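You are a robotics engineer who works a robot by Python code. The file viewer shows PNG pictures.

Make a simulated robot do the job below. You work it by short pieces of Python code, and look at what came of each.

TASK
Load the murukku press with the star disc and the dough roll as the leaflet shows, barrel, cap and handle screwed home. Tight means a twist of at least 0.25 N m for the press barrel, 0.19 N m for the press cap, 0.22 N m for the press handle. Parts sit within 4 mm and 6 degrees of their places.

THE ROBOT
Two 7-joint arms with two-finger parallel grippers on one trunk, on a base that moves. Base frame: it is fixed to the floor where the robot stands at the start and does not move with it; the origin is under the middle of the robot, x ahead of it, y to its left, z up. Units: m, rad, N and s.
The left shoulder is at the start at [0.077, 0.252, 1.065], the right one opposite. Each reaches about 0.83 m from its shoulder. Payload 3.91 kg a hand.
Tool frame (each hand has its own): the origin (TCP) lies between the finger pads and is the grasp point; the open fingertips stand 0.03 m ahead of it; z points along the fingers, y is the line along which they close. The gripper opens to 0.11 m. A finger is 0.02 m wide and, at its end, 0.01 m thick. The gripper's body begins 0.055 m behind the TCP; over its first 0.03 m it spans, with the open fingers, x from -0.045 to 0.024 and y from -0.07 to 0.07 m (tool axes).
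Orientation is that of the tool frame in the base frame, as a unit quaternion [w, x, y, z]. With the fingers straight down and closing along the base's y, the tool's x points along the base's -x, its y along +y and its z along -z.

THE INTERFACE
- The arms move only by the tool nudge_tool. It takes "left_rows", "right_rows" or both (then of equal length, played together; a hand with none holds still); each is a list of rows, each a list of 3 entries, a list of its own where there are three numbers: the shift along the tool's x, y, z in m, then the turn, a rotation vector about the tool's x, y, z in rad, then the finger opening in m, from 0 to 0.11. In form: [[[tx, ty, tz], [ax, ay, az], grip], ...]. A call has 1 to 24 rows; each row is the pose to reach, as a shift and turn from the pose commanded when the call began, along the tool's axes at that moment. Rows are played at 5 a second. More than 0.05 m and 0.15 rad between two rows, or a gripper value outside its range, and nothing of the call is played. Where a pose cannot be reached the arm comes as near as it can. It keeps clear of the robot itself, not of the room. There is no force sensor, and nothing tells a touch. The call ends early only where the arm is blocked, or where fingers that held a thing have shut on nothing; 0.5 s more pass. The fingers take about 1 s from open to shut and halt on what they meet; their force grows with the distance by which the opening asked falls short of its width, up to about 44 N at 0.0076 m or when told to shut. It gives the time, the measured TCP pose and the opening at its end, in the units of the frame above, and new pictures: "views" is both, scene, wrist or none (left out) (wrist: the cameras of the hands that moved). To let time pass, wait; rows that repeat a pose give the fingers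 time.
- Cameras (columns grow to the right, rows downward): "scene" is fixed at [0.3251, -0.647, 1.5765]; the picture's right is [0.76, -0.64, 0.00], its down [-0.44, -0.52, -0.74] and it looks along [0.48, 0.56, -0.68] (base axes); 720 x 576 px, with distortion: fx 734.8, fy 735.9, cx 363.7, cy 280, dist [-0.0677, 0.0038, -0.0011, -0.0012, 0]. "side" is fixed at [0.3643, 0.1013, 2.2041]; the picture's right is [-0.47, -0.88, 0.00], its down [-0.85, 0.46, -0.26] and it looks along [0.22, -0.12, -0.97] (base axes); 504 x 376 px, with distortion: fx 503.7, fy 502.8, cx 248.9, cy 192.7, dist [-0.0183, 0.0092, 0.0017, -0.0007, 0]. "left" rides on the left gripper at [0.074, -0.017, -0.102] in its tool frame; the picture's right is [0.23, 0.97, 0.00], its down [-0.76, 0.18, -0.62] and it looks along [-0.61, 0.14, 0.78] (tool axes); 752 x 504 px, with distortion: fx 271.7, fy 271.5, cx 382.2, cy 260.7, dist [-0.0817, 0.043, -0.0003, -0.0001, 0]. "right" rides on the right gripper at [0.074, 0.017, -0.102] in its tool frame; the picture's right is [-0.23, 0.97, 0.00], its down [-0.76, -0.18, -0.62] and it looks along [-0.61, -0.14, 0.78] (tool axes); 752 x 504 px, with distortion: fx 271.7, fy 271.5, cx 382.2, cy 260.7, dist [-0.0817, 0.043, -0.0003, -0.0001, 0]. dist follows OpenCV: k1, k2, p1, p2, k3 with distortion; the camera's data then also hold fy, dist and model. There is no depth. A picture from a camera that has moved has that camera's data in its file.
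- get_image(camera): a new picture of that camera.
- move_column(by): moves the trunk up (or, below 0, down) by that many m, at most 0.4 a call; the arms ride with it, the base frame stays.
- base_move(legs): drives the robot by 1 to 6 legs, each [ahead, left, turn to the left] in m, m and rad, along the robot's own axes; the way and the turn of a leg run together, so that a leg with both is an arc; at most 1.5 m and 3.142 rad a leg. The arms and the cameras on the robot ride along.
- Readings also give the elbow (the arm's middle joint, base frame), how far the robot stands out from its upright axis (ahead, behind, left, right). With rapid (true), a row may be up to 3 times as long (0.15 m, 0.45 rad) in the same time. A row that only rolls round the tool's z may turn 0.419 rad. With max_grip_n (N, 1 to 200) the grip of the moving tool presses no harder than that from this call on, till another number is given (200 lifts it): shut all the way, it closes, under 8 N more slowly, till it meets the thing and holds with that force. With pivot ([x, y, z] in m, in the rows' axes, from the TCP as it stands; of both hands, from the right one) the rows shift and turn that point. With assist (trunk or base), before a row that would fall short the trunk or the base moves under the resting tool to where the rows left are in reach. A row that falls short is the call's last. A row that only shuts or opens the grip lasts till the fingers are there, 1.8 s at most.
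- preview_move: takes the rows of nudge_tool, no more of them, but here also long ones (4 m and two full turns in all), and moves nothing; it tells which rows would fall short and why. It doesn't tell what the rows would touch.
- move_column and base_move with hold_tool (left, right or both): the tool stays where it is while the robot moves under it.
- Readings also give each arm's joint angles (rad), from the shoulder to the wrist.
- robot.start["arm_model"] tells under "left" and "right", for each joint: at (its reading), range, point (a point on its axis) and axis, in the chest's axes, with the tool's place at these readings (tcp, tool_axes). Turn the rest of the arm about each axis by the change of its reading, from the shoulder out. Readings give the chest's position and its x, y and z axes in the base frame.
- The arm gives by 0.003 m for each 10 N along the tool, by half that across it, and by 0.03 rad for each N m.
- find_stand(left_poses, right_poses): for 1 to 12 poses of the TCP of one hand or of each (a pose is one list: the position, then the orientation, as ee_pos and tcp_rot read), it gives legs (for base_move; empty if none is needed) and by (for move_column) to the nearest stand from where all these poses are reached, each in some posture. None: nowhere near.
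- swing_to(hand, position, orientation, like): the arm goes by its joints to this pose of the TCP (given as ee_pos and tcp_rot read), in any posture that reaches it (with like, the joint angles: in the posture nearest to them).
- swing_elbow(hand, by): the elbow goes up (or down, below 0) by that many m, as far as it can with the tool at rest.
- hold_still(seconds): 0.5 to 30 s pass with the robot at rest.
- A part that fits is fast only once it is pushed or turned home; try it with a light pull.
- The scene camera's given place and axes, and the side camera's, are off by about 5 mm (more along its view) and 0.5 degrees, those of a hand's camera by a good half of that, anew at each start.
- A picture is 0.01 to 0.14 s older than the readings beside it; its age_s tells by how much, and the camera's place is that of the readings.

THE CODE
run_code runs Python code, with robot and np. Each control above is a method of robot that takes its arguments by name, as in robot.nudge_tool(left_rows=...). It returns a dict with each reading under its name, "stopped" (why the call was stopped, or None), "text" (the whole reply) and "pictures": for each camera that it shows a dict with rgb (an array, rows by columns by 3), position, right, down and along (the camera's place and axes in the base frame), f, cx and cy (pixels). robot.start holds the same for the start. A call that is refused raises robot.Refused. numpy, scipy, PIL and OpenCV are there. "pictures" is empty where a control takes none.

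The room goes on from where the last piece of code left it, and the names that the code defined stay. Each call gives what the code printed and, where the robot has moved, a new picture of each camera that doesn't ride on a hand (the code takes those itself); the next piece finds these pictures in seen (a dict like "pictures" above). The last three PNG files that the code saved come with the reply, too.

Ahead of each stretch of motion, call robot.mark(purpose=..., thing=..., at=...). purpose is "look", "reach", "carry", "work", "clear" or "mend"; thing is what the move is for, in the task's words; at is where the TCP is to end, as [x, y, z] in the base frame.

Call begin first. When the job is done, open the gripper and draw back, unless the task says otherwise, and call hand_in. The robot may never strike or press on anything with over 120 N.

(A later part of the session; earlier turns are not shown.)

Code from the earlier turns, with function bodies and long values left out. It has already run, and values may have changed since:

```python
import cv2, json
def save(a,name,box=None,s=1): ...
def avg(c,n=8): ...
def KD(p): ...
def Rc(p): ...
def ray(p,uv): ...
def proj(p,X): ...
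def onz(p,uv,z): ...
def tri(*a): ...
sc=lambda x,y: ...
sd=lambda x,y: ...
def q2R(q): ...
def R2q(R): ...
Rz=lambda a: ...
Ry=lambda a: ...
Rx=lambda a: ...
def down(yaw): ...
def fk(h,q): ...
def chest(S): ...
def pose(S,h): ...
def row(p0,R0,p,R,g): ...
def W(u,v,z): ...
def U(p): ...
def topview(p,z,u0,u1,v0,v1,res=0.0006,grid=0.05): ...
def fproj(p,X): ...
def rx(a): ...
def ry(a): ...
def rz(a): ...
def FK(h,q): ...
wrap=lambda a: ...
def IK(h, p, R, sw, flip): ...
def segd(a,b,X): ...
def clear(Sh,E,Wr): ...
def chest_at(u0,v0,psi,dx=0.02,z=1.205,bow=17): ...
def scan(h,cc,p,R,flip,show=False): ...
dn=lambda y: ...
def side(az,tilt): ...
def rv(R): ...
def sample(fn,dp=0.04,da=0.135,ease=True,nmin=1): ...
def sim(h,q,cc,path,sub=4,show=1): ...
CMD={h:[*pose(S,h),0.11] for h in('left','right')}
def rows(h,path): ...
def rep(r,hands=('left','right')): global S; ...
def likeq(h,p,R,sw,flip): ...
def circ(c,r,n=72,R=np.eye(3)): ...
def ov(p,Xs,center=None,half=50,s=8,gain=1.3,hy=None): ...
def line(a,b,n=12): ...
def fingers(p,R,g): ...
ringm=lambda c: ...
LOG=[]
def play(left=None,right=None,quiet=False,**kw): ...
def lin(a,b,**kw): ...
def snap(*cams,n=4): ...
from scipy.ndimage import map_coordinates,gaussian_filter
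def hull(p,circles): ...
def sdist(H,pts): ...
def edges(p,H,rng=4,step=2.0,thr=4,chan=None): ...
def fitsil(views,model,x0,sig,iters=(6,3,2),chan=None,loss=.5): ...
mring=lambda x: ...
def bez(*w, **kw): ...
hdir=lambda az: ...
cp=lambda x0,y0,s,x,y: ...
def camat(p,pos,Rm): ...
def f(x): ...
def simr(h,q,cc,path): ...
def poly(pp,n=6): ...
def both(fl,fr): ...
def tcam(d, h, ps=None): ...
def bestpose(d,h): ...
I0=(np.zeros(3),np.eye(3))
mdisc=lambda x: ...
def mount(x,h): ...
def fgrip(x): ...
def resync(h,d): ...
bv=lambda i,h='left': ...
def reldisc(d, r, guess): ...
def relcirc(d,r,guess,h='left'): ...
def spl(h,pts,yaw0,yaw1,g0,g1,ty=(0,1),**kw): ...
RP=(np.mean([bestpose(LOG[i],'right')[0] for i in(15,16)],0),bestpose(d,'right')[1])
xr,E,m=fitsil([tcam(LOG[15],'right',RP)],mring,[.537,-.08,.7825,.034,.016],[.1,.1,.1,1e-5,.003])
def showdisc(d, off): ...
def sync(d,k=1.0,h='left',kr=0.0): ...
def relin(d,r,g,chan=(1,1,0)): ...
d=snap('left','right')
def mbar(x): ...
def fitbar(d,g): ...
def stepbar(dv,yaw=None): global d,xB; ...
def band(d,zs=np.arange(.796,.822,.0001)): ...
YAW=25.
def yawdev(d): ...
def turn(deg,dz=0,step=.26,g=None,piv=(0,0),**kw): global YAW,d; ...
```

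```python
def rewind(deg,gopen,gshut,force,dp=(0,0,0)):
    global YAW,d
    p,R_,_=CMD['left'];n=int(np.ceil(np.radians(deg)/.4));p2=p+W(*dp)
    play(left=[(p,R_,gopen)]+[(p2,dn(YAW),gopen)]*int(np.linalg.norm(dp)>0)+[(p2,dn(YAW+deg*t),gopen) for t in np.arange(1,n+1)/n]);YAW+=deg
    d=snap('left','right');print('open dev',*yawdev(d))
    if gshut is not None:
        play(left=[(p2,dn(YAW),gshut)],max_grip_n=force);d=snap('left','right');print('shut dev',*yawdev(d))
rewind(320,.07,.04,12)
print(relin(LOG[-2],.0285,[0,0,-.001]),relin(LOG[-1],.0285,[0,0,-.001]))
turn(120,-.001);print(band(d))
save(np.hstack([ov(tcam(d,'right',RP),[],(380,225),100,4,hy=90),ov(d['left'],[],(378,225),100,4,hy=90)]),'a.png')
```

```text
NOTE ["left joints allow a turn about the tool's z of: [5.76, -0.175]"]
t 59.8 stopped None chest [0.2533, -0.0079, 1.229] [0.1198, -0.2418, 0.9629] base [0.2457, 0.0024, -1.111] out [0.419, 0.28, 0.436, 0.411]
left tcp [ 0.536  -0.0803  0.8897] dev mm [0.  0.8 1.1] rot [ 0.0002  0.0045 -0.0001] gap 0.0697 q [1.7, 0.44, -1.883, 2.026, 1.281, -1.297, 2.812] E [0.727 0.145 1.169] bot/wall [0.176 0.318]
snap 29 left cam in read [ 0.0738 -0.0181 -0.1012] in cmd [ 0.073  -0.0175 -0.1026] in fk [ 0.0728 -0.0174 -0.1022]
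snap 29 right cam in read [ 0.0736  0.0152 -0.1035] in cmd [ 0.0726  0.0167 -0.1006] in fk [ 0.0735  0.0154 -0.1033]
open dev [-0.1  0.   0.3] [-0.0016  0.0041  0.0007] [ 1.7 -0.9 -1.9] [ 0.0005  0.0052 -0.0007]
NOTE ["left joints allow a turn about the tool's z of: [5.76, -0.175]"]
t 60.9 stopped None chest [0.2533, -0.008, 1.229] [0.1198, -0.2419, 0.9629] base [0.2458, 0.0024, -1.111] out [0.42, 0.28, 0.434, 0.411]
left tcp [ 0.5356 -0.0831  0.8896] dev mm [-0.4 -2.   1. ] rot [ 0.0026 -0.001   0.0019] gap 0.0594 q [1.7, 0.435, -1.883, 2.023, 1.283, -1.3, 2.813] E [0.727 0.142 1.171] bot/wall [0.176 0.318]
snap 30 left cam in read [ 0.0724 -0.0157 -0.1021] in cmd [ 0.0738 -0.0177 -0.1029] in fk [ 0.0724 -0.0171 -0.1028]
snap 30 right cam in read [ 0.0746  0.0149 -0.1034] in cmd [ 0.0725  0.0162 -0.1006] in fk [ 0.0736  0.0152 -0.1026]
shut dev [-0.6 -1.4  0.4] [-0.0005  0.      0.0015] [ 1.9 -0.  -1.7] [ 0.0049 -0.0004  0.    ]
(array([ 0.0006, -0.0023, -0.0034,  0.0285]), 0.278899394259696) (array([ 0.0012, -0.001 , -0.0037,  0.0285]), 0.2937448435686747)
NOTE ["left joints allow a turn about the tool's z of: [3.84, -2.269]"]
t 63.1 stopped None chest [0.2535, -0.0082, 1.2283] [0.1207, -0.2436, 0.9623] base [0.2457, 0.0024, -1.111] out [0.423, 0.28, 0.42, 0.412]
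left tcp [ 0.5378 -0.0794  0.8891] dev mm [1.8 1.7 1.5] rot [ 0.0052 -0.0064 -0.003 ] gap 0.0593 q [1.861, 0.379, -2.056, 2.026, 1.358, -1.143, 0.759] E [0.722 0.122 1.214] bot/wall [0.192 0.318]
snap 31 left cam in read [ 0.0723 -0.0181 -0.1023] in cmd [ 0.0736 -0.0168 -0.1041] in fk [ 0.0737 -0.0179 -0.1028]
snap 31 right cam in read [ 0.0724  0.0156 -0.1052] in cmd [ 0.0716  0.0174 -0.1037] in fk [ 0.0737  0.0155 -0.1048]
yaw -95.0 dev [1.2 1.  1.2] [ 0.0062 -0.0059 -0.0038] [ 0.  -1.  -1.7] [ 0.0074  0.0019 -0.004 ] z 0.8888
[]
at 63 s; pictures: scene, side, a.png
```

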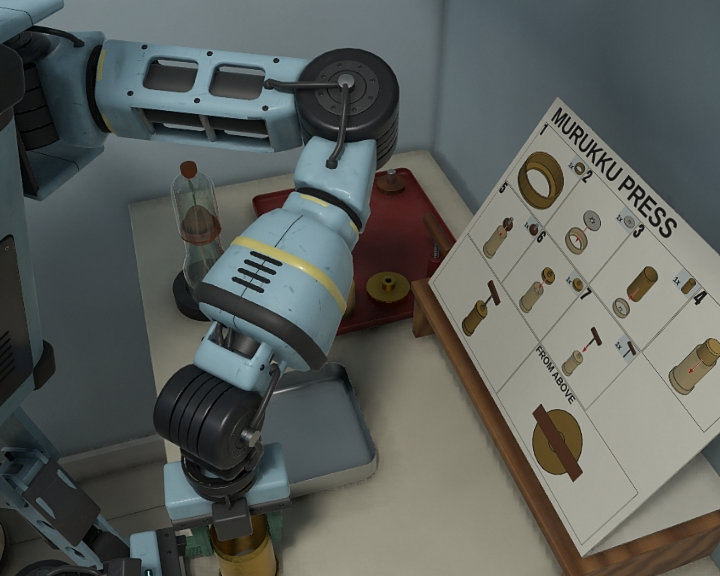

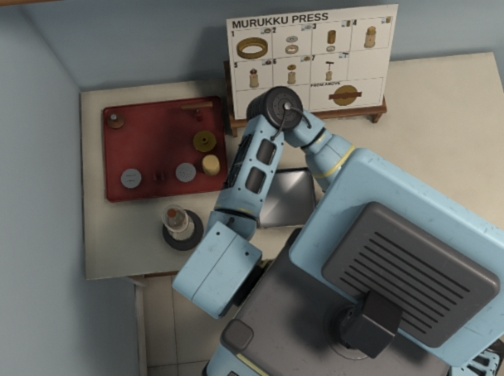

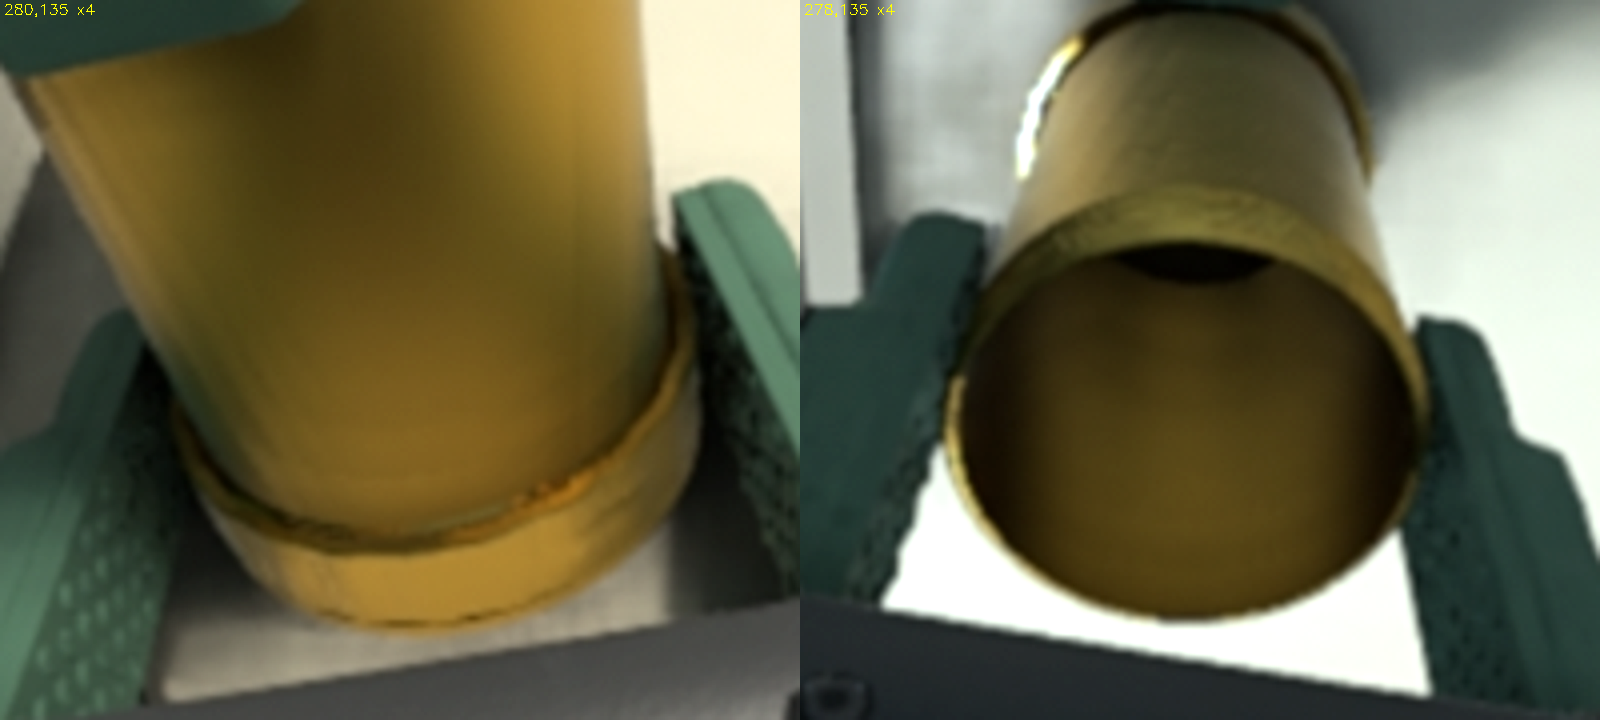

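```python
turn(100,-.0007);print(relin(d,.0285,[0,0,-.003]))
def unwrap(d,r=.0302,z=(.0,.09),n=500,c=(0,-.0005)):
    v=tcam(d,'left',I0);a=np.radians(np.linspace(-70,50,n));zs=np.linspace(*z,300)
    X=np.stack(np.broadcast_arrays(c[0]+r*np.cos(a)[None],c[1]+r*np.sin(a)[None],zs[:,None]),-1);uv=fproj(v,X.reshape(-1,3)).reshape(300,n,2).astype(np.float32)
    g=cv2.remap(v['rgb'].astype(np.float32).mean(2),uv[...,0],uv[...,1],cv2.INTER_CUBIC);return np.clip(128+12*(g-gaussian_filter(g,10)),0,255).astype(np.uint8)
def hp(p,box,s=2):
    g=p['rgb'].astype(float).mean(2);g=np.clip(128+25*(gaussian_filter(g,.8)-gaussian_filter(g,5)),0,255).astype(np.uint8)[box[1]:box[3],box[0]:box[2]];return cv2.resize(g,None,fx=s,fy=s,interpolation=cv2.INTER_CUBIC)
save(np.hstack([hp(LOG[i]['right'],(230,40,480,310)) for i in(-3,-2,-1)]),'b.png')
save(np.hstack([ov(tcam(d,'right',RP),[],(380,225),100,4,hy=90),ov(d['left'],[],(378,225),100,4,hy=90)]),'a.png')
```

```text
NOTE ["left joints allow a turn about the tool's z of: [2.094, -4.014]"]
t 64.9 stopped None chest [0.2529, -0.008, 1.229] [0.1194, -0.2419, 0.9629] base [0.2457, 0.0024, -1.111] out [0.432, 0.28, 0.401, 0.413]
left tcp [ 0.5383 -0.0813  0.8891] dev mm [ 2.3 -0.2  2.2] rot [-0.0018 -0.0041 -0.0077] gap 0.0593 q [1.969, 0.312, -2.183, 2.023, 1.412, -1.007, -0.96] E [0.714 0.107 1.248] bot/wall [0.203 0.318]
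snap 32 left cam in read [ 0.0717 -0.016  -0.1016] in cmd [ 0.0736 -0.016  -0.1041] in fk [ 0.0731 -0.0174 -0.1023]
snap 32 right cam in read [ 0.0738  0.0162 -0.1033] in cmd [ 0.0724  0.0171 -0.1039] in fk [ 0.074   0.0153 -0.1041]
yaw -195.0 dev [ 1.2 -0.7  1.5] [-0.0013 -0.0065 -0.0066] [-0.7 -1.1 -1.1] [-0.0021 -0.0021  0.    ] z 0.8884
(array([-0.0001, -0.0005, -0.0008,  0.0285]), 0.4414187724976273)
at 65 s; pictures: scene, side, b.png, a.png
```

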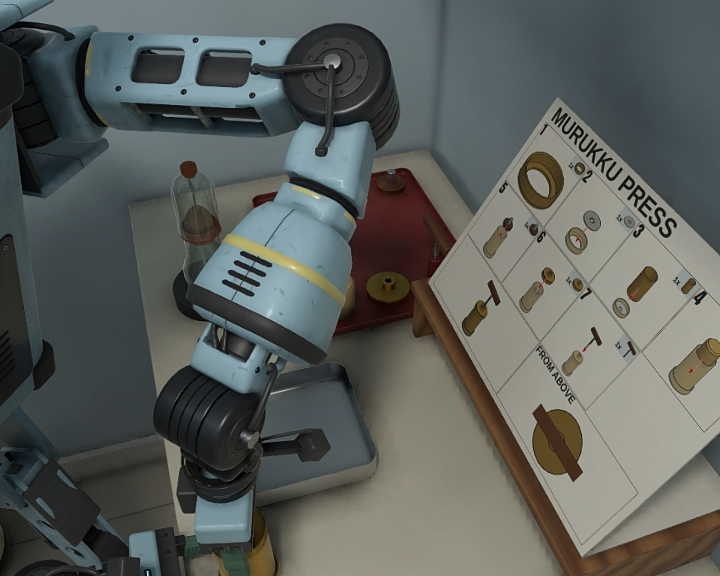

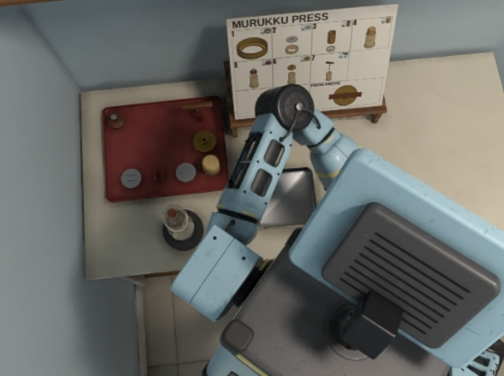

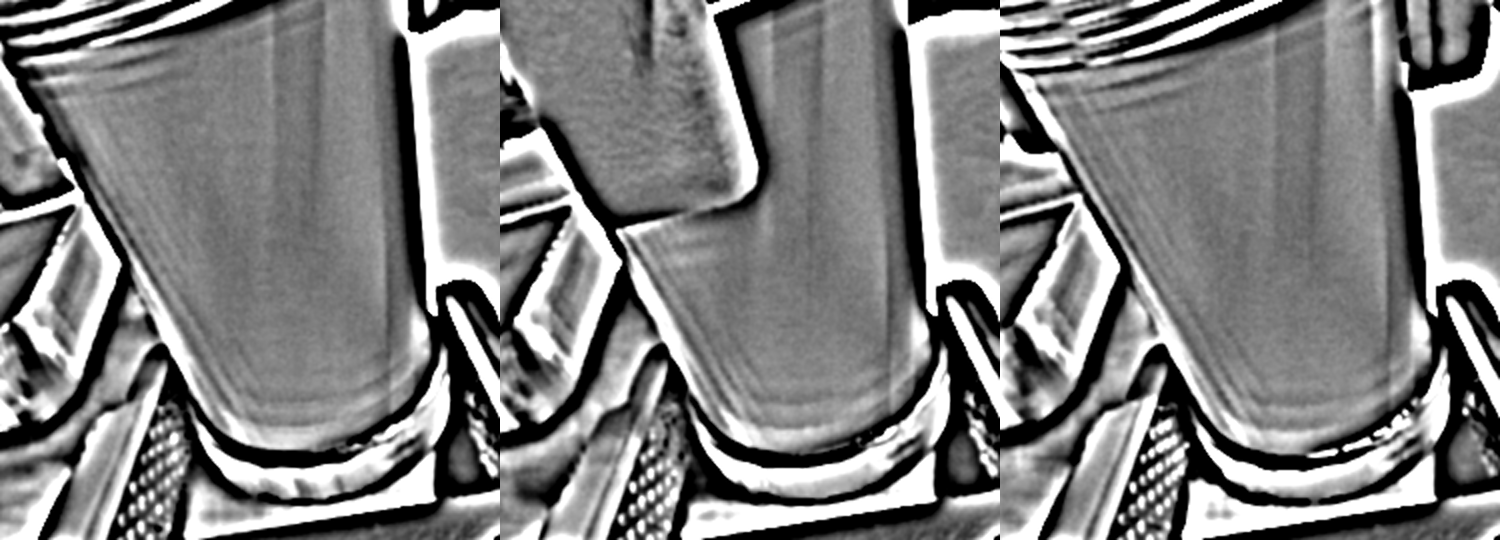

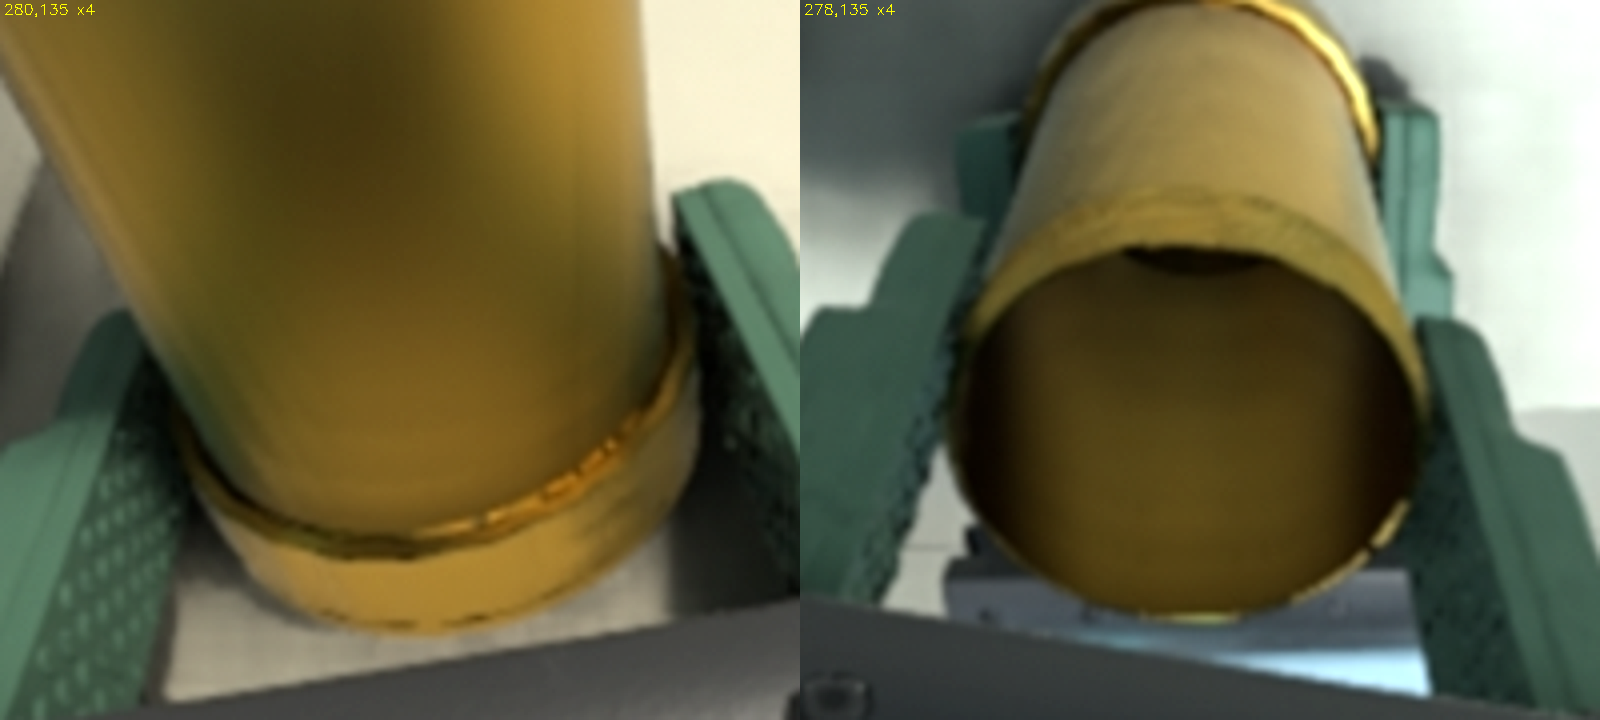

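```python
from scipy.signal import find_peaks
def prof(d,zs,r=.0302,a=(165,200)):
    v=tcam(d,'right',RP);a=np.radians(np.linspace(*a,30))
    X=np.array([[W(xr[0]+r*np.cos(t),xr[1]+r*np.sin(t),z) for t in a] for z in zs]);uv=fproj(v,X.reshape(-1,3))
    return map_coordinates(v['rgb'][...,0].astype(float),[uv[:,1],uv[:,0]],order=3).reshape(len(zs),-1).mean(1)
zs=np.arange(.870,.895,.00005)
def tb(d):
    g=prof(d,zs);k,_=find_peaks(-g,prominence=4);return zs[k].round(5)
for i in(25,26,27,29,30,32): print(i,tb(LOG[i]))
save(np.vstack([ov(LOG[i]['right'],[],(320,45),160,4,hy=45) for i in(26,27,30,32)]),'a.png')
```

```text
25 [0.8817 0.8837 0.8859 0.8879]
26 [0.8803 0.8823 0.8843 0.8864]
27 [0.879  0.881  0.8831 0.8852 0.8873]
29 [0.8784 0.8804 0.8824 0.8844 0.8866]
30 [0.8784 0.8804 0.8824 0.8844 0.8866]
32 [0.8766 0.8787 0.8807 0.8828 0.8849 0.8869]
at 65 s; pictures: a.png
```

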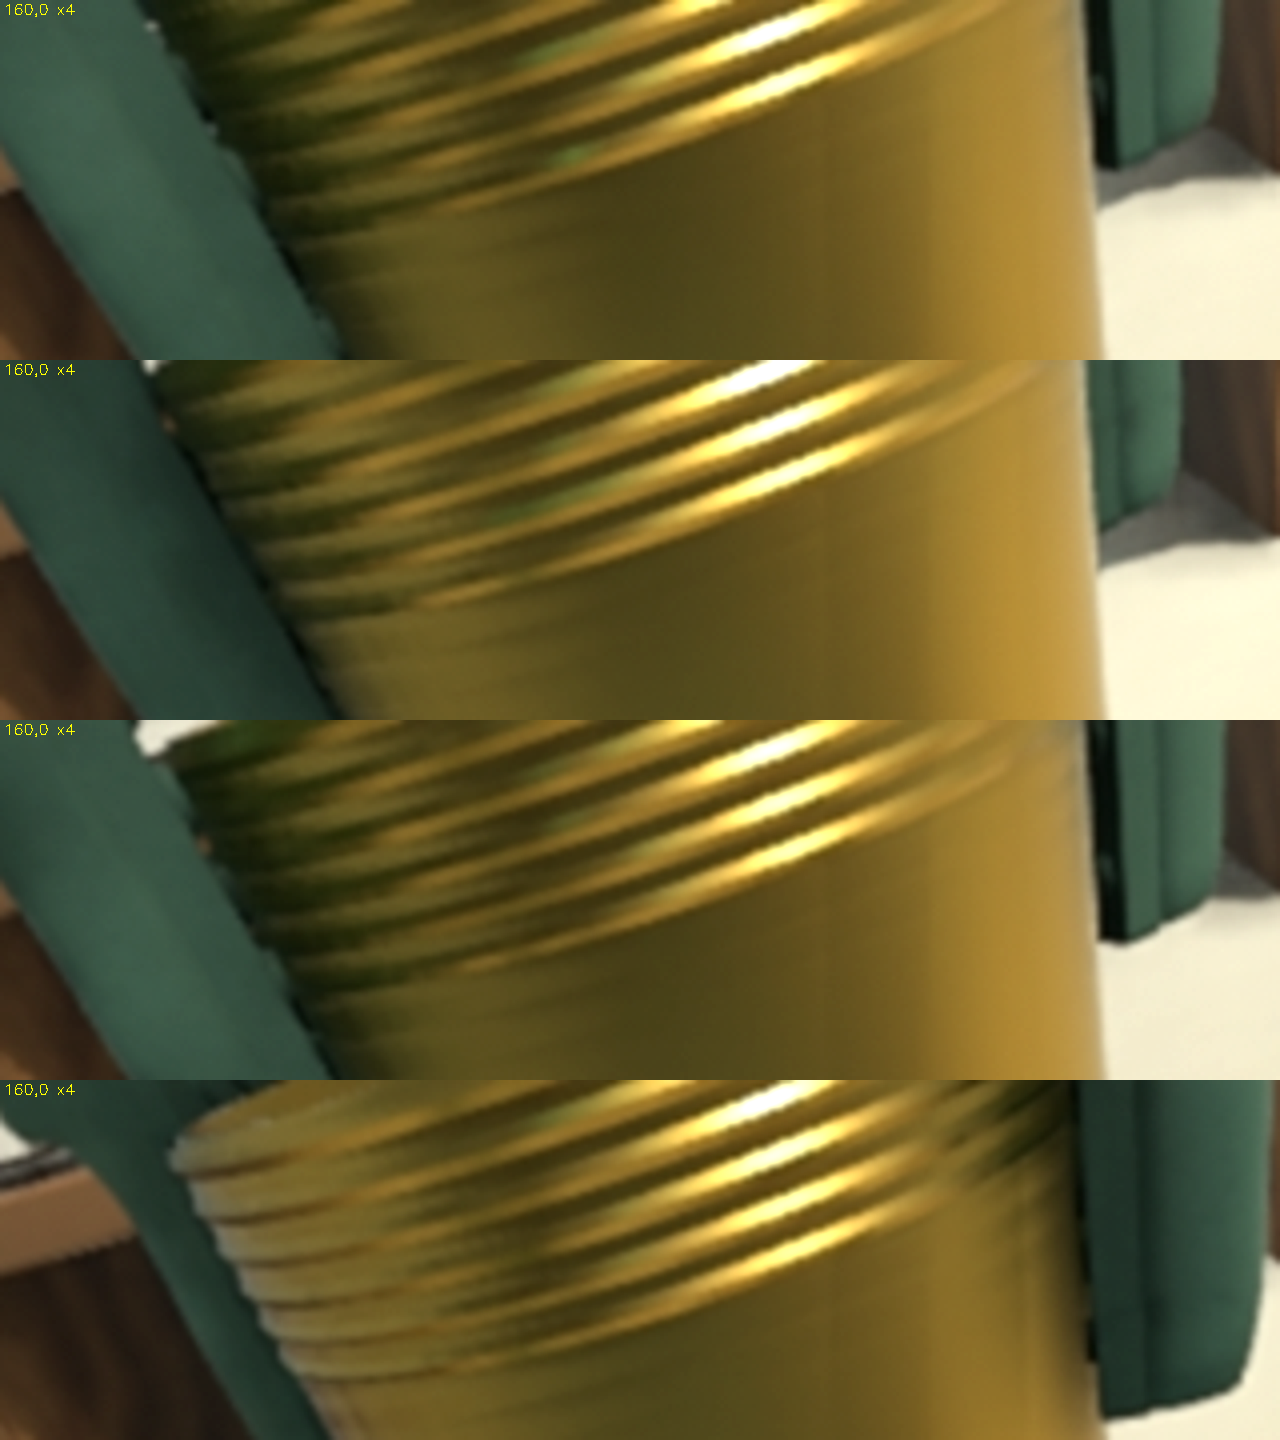

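```python
turn(40,-.0002);print(tb(d))
save(np.vstack([ov(LOG[i]['right'],[],(320,45),160,4,hy=45) for i in(-2,-1)]),'a.png')
save(np.hstack([ov(LOG[i]['left'],[],(378,225),100,4,hy=90) for i in(-2,-1)]),'b.png')
```

```text
NOTE ["left joints allow a turn about the tool's z of: [1.396, -4.712]"]
t 66.1 stopped None chest [0.254, -0.0071, 1.2293] [0.1193, -0.2412, 0.9631] base [0.2457, 0.0024, -1.111] out [0.449, 0.28, 0.394, 0.412]
left tcp [ 0.5381 -0.0815  0.8888] dev mm [ 2.1 -0.4  2.1] rot [ 0.0008 -0.0044 -0.0061] gap 0.0593 q [1.995, 0.29, -2.217, 2.021, 1.428, -0.972, -1.651] E [0.709 0.102 1.257] bot/wall [0.204 0.317]
snap 33 left cam in read [ 0.0735 -0.0156 -0.1013] in cmd [ 0.0749 -0.0163 -0.1036] in fk [ 0.0746 -0.0162 -0.1025]
snap 33 right cam in read [ 0.0742  0.0162 -0.1037] in cmd [ 0.0737  0.016  -0.1035] in fk [ 0.0744  0.0164 -0.1051]
yaw -235.0 dev [ 1.7 -0.5  1.1] [-0.0003 -0.0071 -0.0066] [-0.3 -0.  -0.9] [-0.0073  0.0048  0.0012] z 0.8878
[0.8763 0.8784 0.8805 0.8825 0.8846 0.8868]
at 66 s; pictures: scene, side, a.png, b.png
```

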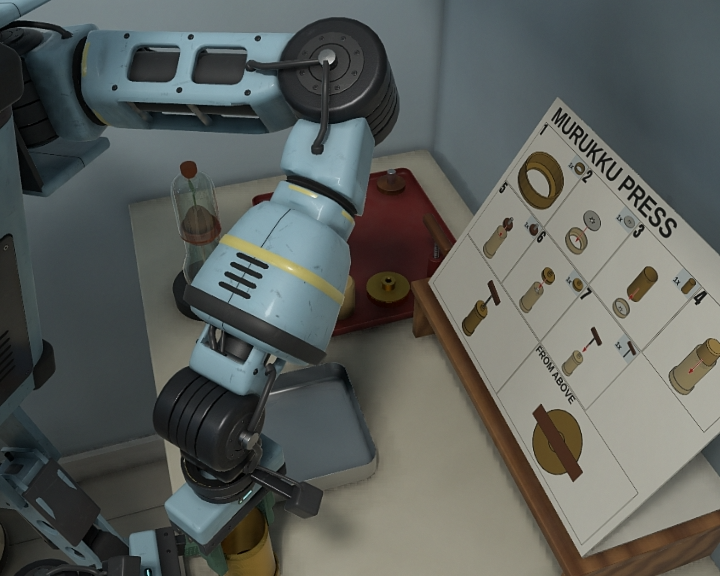

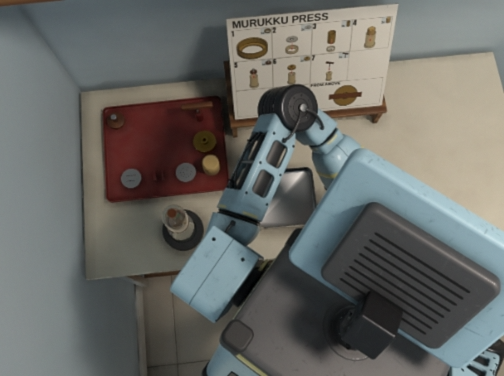

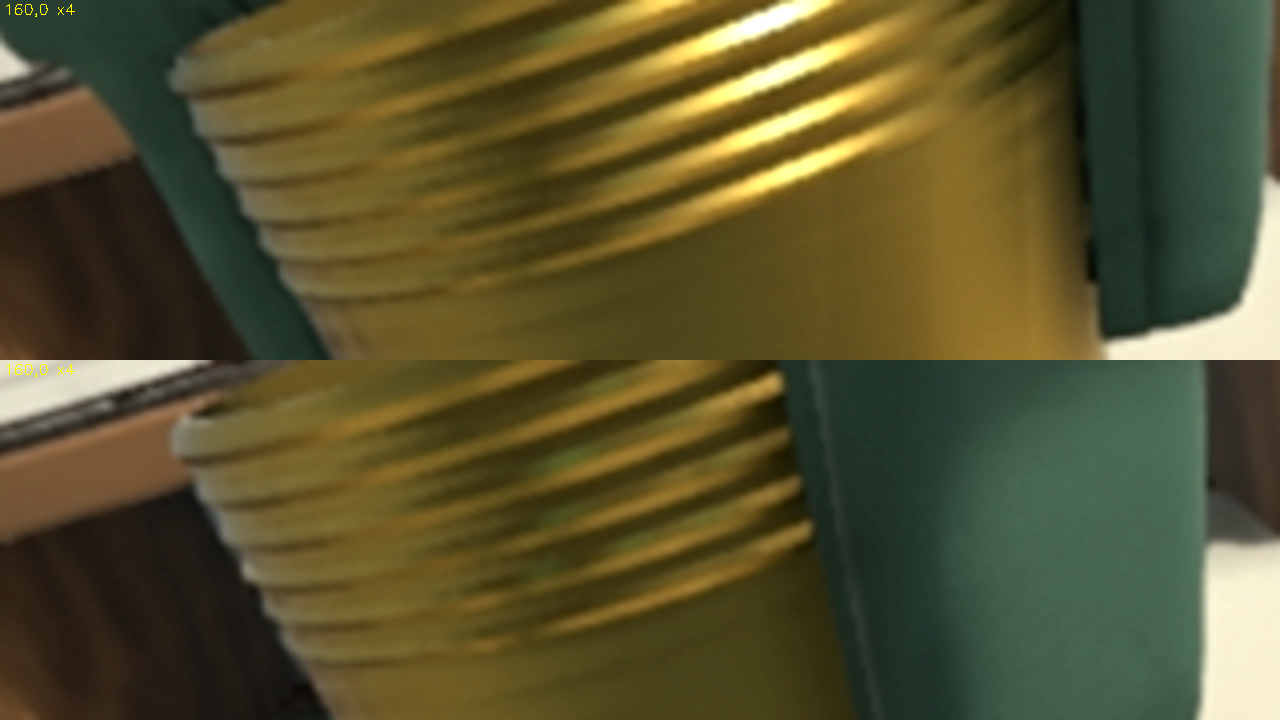

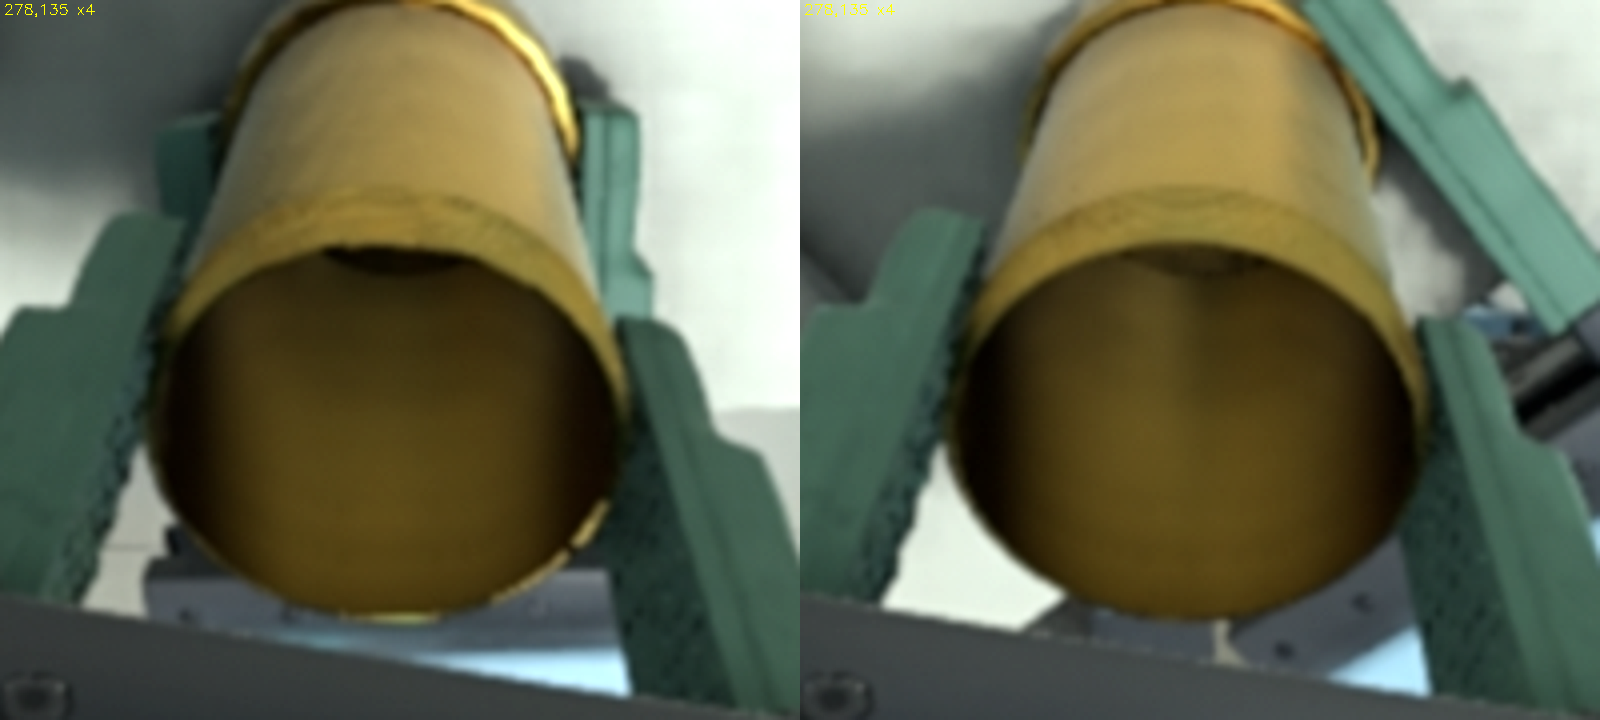

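```python
turn(66,-.0004)
def tb(d,a=(165,200)):
    g=prof(d,zs,a=a);k,_=find_peaks(-g,prominence=4);return zs[k].round(5)
print(tb(d,(190,215)),tb(LOG[32],(190,215)))
save(np.vstack([ov(LOG[i]['right'],[],(320,45),160,4,hy=45) for i in(-3,-2,-1)]),'a.png')
save(np.hstack([ov(LOG[i]['left'],[],(378,225),100,4,hy=90) for i in(-2,-1)]),'b.png')
```

```text
NOTE ["left joints allow a turn about the tool's z of: [0.175, -5.934]"]
t 67.4 stopped None chest [0.254, -0.0069, 1.2298] [0.1187, -0.2399, 0.9635] base [0.2457, 0.0024, -1.111] out [0.424, 0.28, 0.383, 0.411]
left tcp [ 0.5364 -0.0823  0.8876] dev mm [ 0.4 -1.2  1.3] rot [ 0.0052 -0.0061 -0.0002] gap 0.0593 q [2.033, 0.255, -2.267, 2.016, 1.457, -0.915, -2.794] E [0.705 0.092 1.268] bot/wall [0.207 0.317]
snap 34 left cam in read [ 0.0726 -0.0167 -0.1021] in cmd [ 0.0742 -0.0174 -0.1029] in fk [ 0.0743 -0.017  -0.1031]
snap 34 right cam in read [ 0.073   0.0162 -0.103 ] in cmd [ 0.0737  0.0154 -0.1014] in fk [ 0.0739  0.0161 -0.1038]
yaw -301.0 dev [ 0.7 -0.6  0.7] [ 0.0027 -0.005  -0.0019] [ 1.   0.9 -0.7] [-0.0018  0.0072  0.0008] z 0.887
[0.8786 0.8806 0.8825 0.8853] [0.8787 0.8808 0.8828]
at 67 s; pictures: scene, side, a.png, b.png
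```

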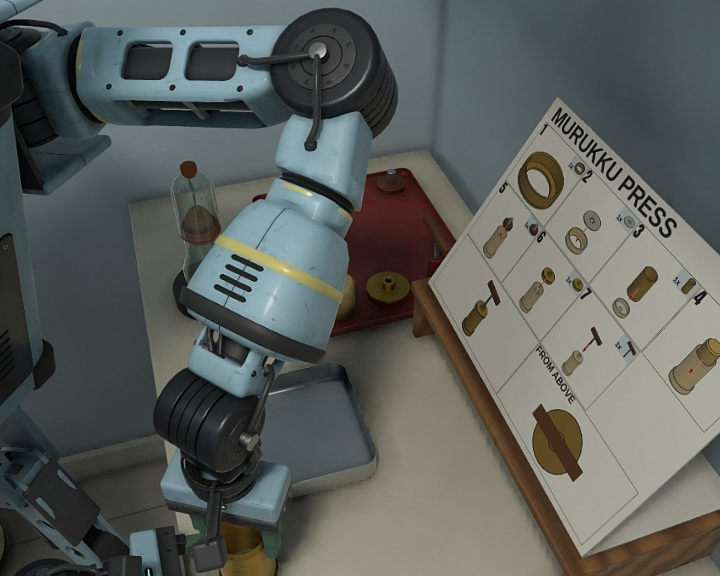

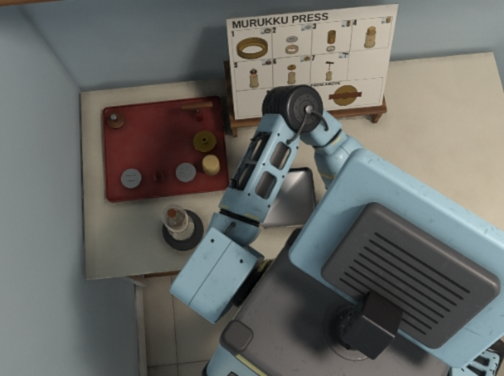

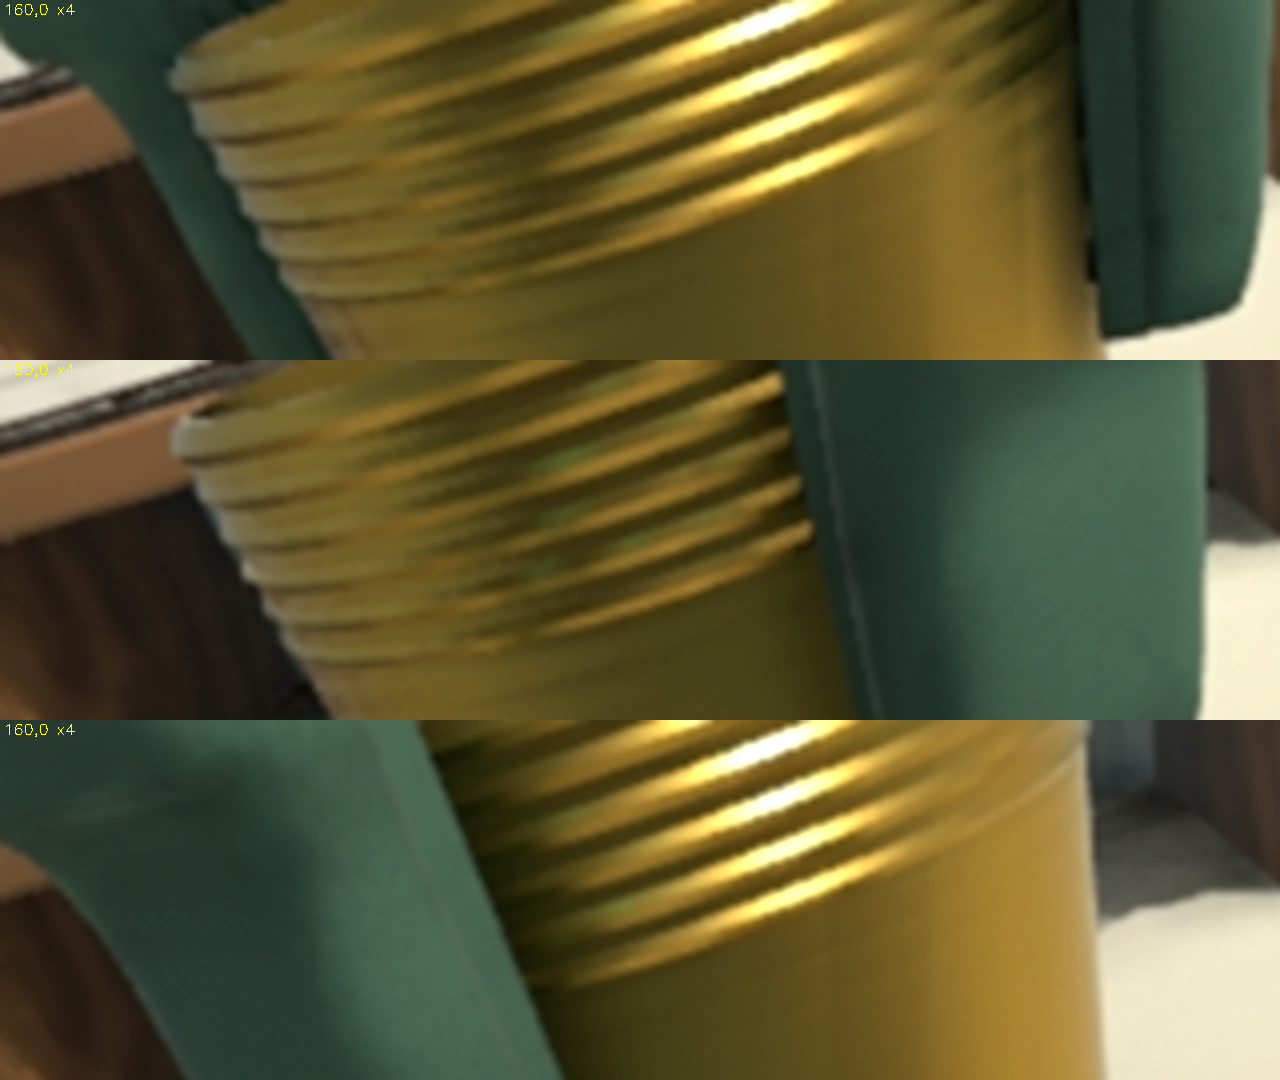

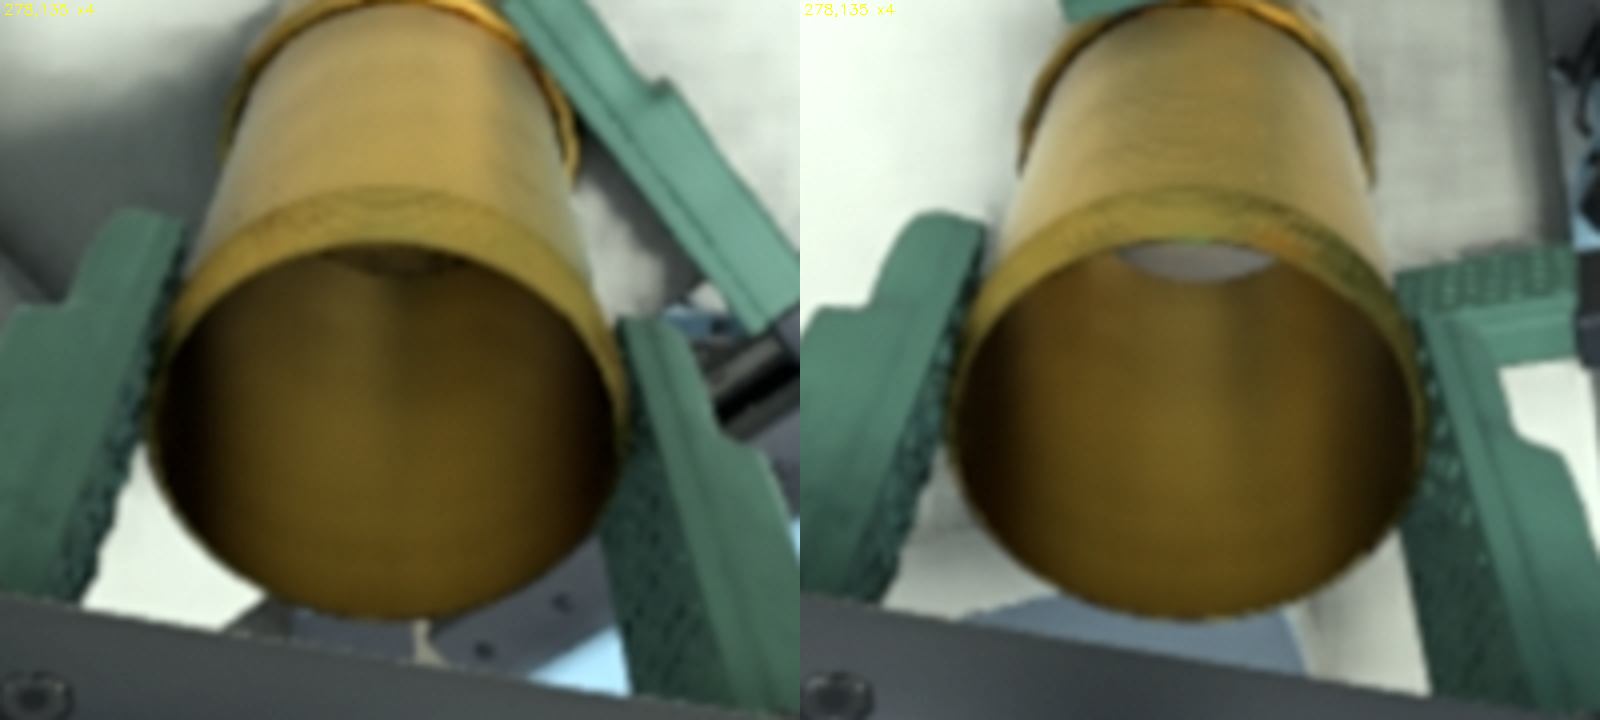

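```python
def shiftof(g,g0,dz,mx=60):
    a=np.gradient(g);b=np.gradient(g0);n=len(a);cs=[np.dot(a[mx+k:n-mx+k],b[mx:n-mx]) for k in range(-mx,mx+1)];return (np.argmax(cs)-mx)*dz
zb=np.arange(.776,.792,.00005)
for i in(26,27,28,29,30,32,33,34):
    g=prof(LOG[i],zb,r=.034,a=(170,205));k=np.argmin(g[140:220])+140
    v=tcam(LOG[i],'right',RP);v2={**v,'rgb':np.clip(128+v['rgb'][...,:1].astype(int)-v['rgb'][...,2:],0,255)}
    g2=prof({**LOG[i],'right':v2},zb,r=.034,a=(170,205));k2=np.argmax(np.gradient(g2))
    t=tb(LOG[i],(178,192));t=t[(t>.8755)][:5];print(i,round(zb[k],5),round(zb[k2],5),t,((t[1:4].mean()-zb[k2])*1000).round(2))
```

```text
26 0.78595 0.78325 [0.8802 0.8823 0.8843 0.8865] 101.13
27 0.7858 0.78325 [0.879  0.881  0.8831 0.8851] 99.8
28 0.78585 0.78325 [0.8782 0.8803 0.8823 0.8843] 99.07
29 0.78585 0.7832 [0.8783 0.8804 0.8824 0.8844 0.8867] 99.22
30 0.78585 0.7832 [0.8783 0.8803 0.8823 0.8844 0.8867] 99.18
32 0.7856 0.78305 [0.8766 0.8787 0.8807 0.8828 0.8848] 97.65
33 0.7856 0.78305 [0.8763 0.8784 0.8804 0.8824 0.8846] 97.37
34 0.78575 0.78315 [0.8764 0.8785 0.8805 0.8825 0.8845] 97.35
at 67 s; pictures: none, as the robot has not moved
```

```python
play(left=[tuple(CMD['left'])],max_grip_n=28)
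turn(9,0,step=.08)
print(tb(d,(178,192)))
save(np.vstack([ov(LOG[i]['right'],[],(385,265),80,8,hy=35,gain=1.5) for i in(33,34,-1)]),'a.png')
```

```text
NOTE ["left joints allow a turn about the tool's z of: [0.175, -5.934]"]
t 67.8 stopped None chest [0.2539, -0.0068, 1.2298] [0.1186, -0.2397, 0.9636] base [0.2457, 0.0024, -1.111] out [0.424, 0.28, 0.383, 0.411]
left tcp [ 0.5362 -0.0819  0.8877] dev mm [ 0.2 -0.8  1.4] rot [-0.002  -0.0069 -0.0084] gap 0.0593 q [2.035, 0.255, -2.269, 2.021, 1.45, -0.913, -2.791] E [0.704 0.09  1.266] bot/wall [0.207 0.316]
NOTE ["left joints allow a turn about the tool's z of: [0.0, -6.109]"]
t 68.6 stopped None chest [0.254, -0.0067, 1.2298] [0.1186, -0.2396, 0.9636] base [0.2457, 0.0025, -1.111] out [0.424, 0.28, 0.382, 0.411]
left tcp [ 0.536  -0.082   0.8876] dev mm [-0.  -0.9  1.3] rot [ 0.0026 -0.0104 -0.0058] gap 0.0592 q [2.037, 0.25, -2.271, 2.019, 1.454, -0.913, -2.944] E [0.702 0.089 1.269] bot/wall [0.207 0.316]
snap 35 left cam in read [ 0.0721 -0.017  -0.1022] in cmd [ 0.0738 -0.0165 -0.103 ] in fk [ 0.0737 -0.0174 -0.103 ]
snap 35 right cam in read [ 0.0733  0.0164 -0.1039] in cmd [ 0.0736  0.0157 -0.1024] in fk [ 0.074   0.0168 -0.105 ]
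yaw -310.0 dev [ 0.3 -0.2  0.8] [ 0.0008 -0.0088 -0.0047] [ 1.1  0.9 -0.5] [-0.0017  0.0027  0.0004] z 0.8871
[0.8763 0.8784 0.8804 0.8824 0.8845]
at 69 s; pictures: scene, side, a.png
```

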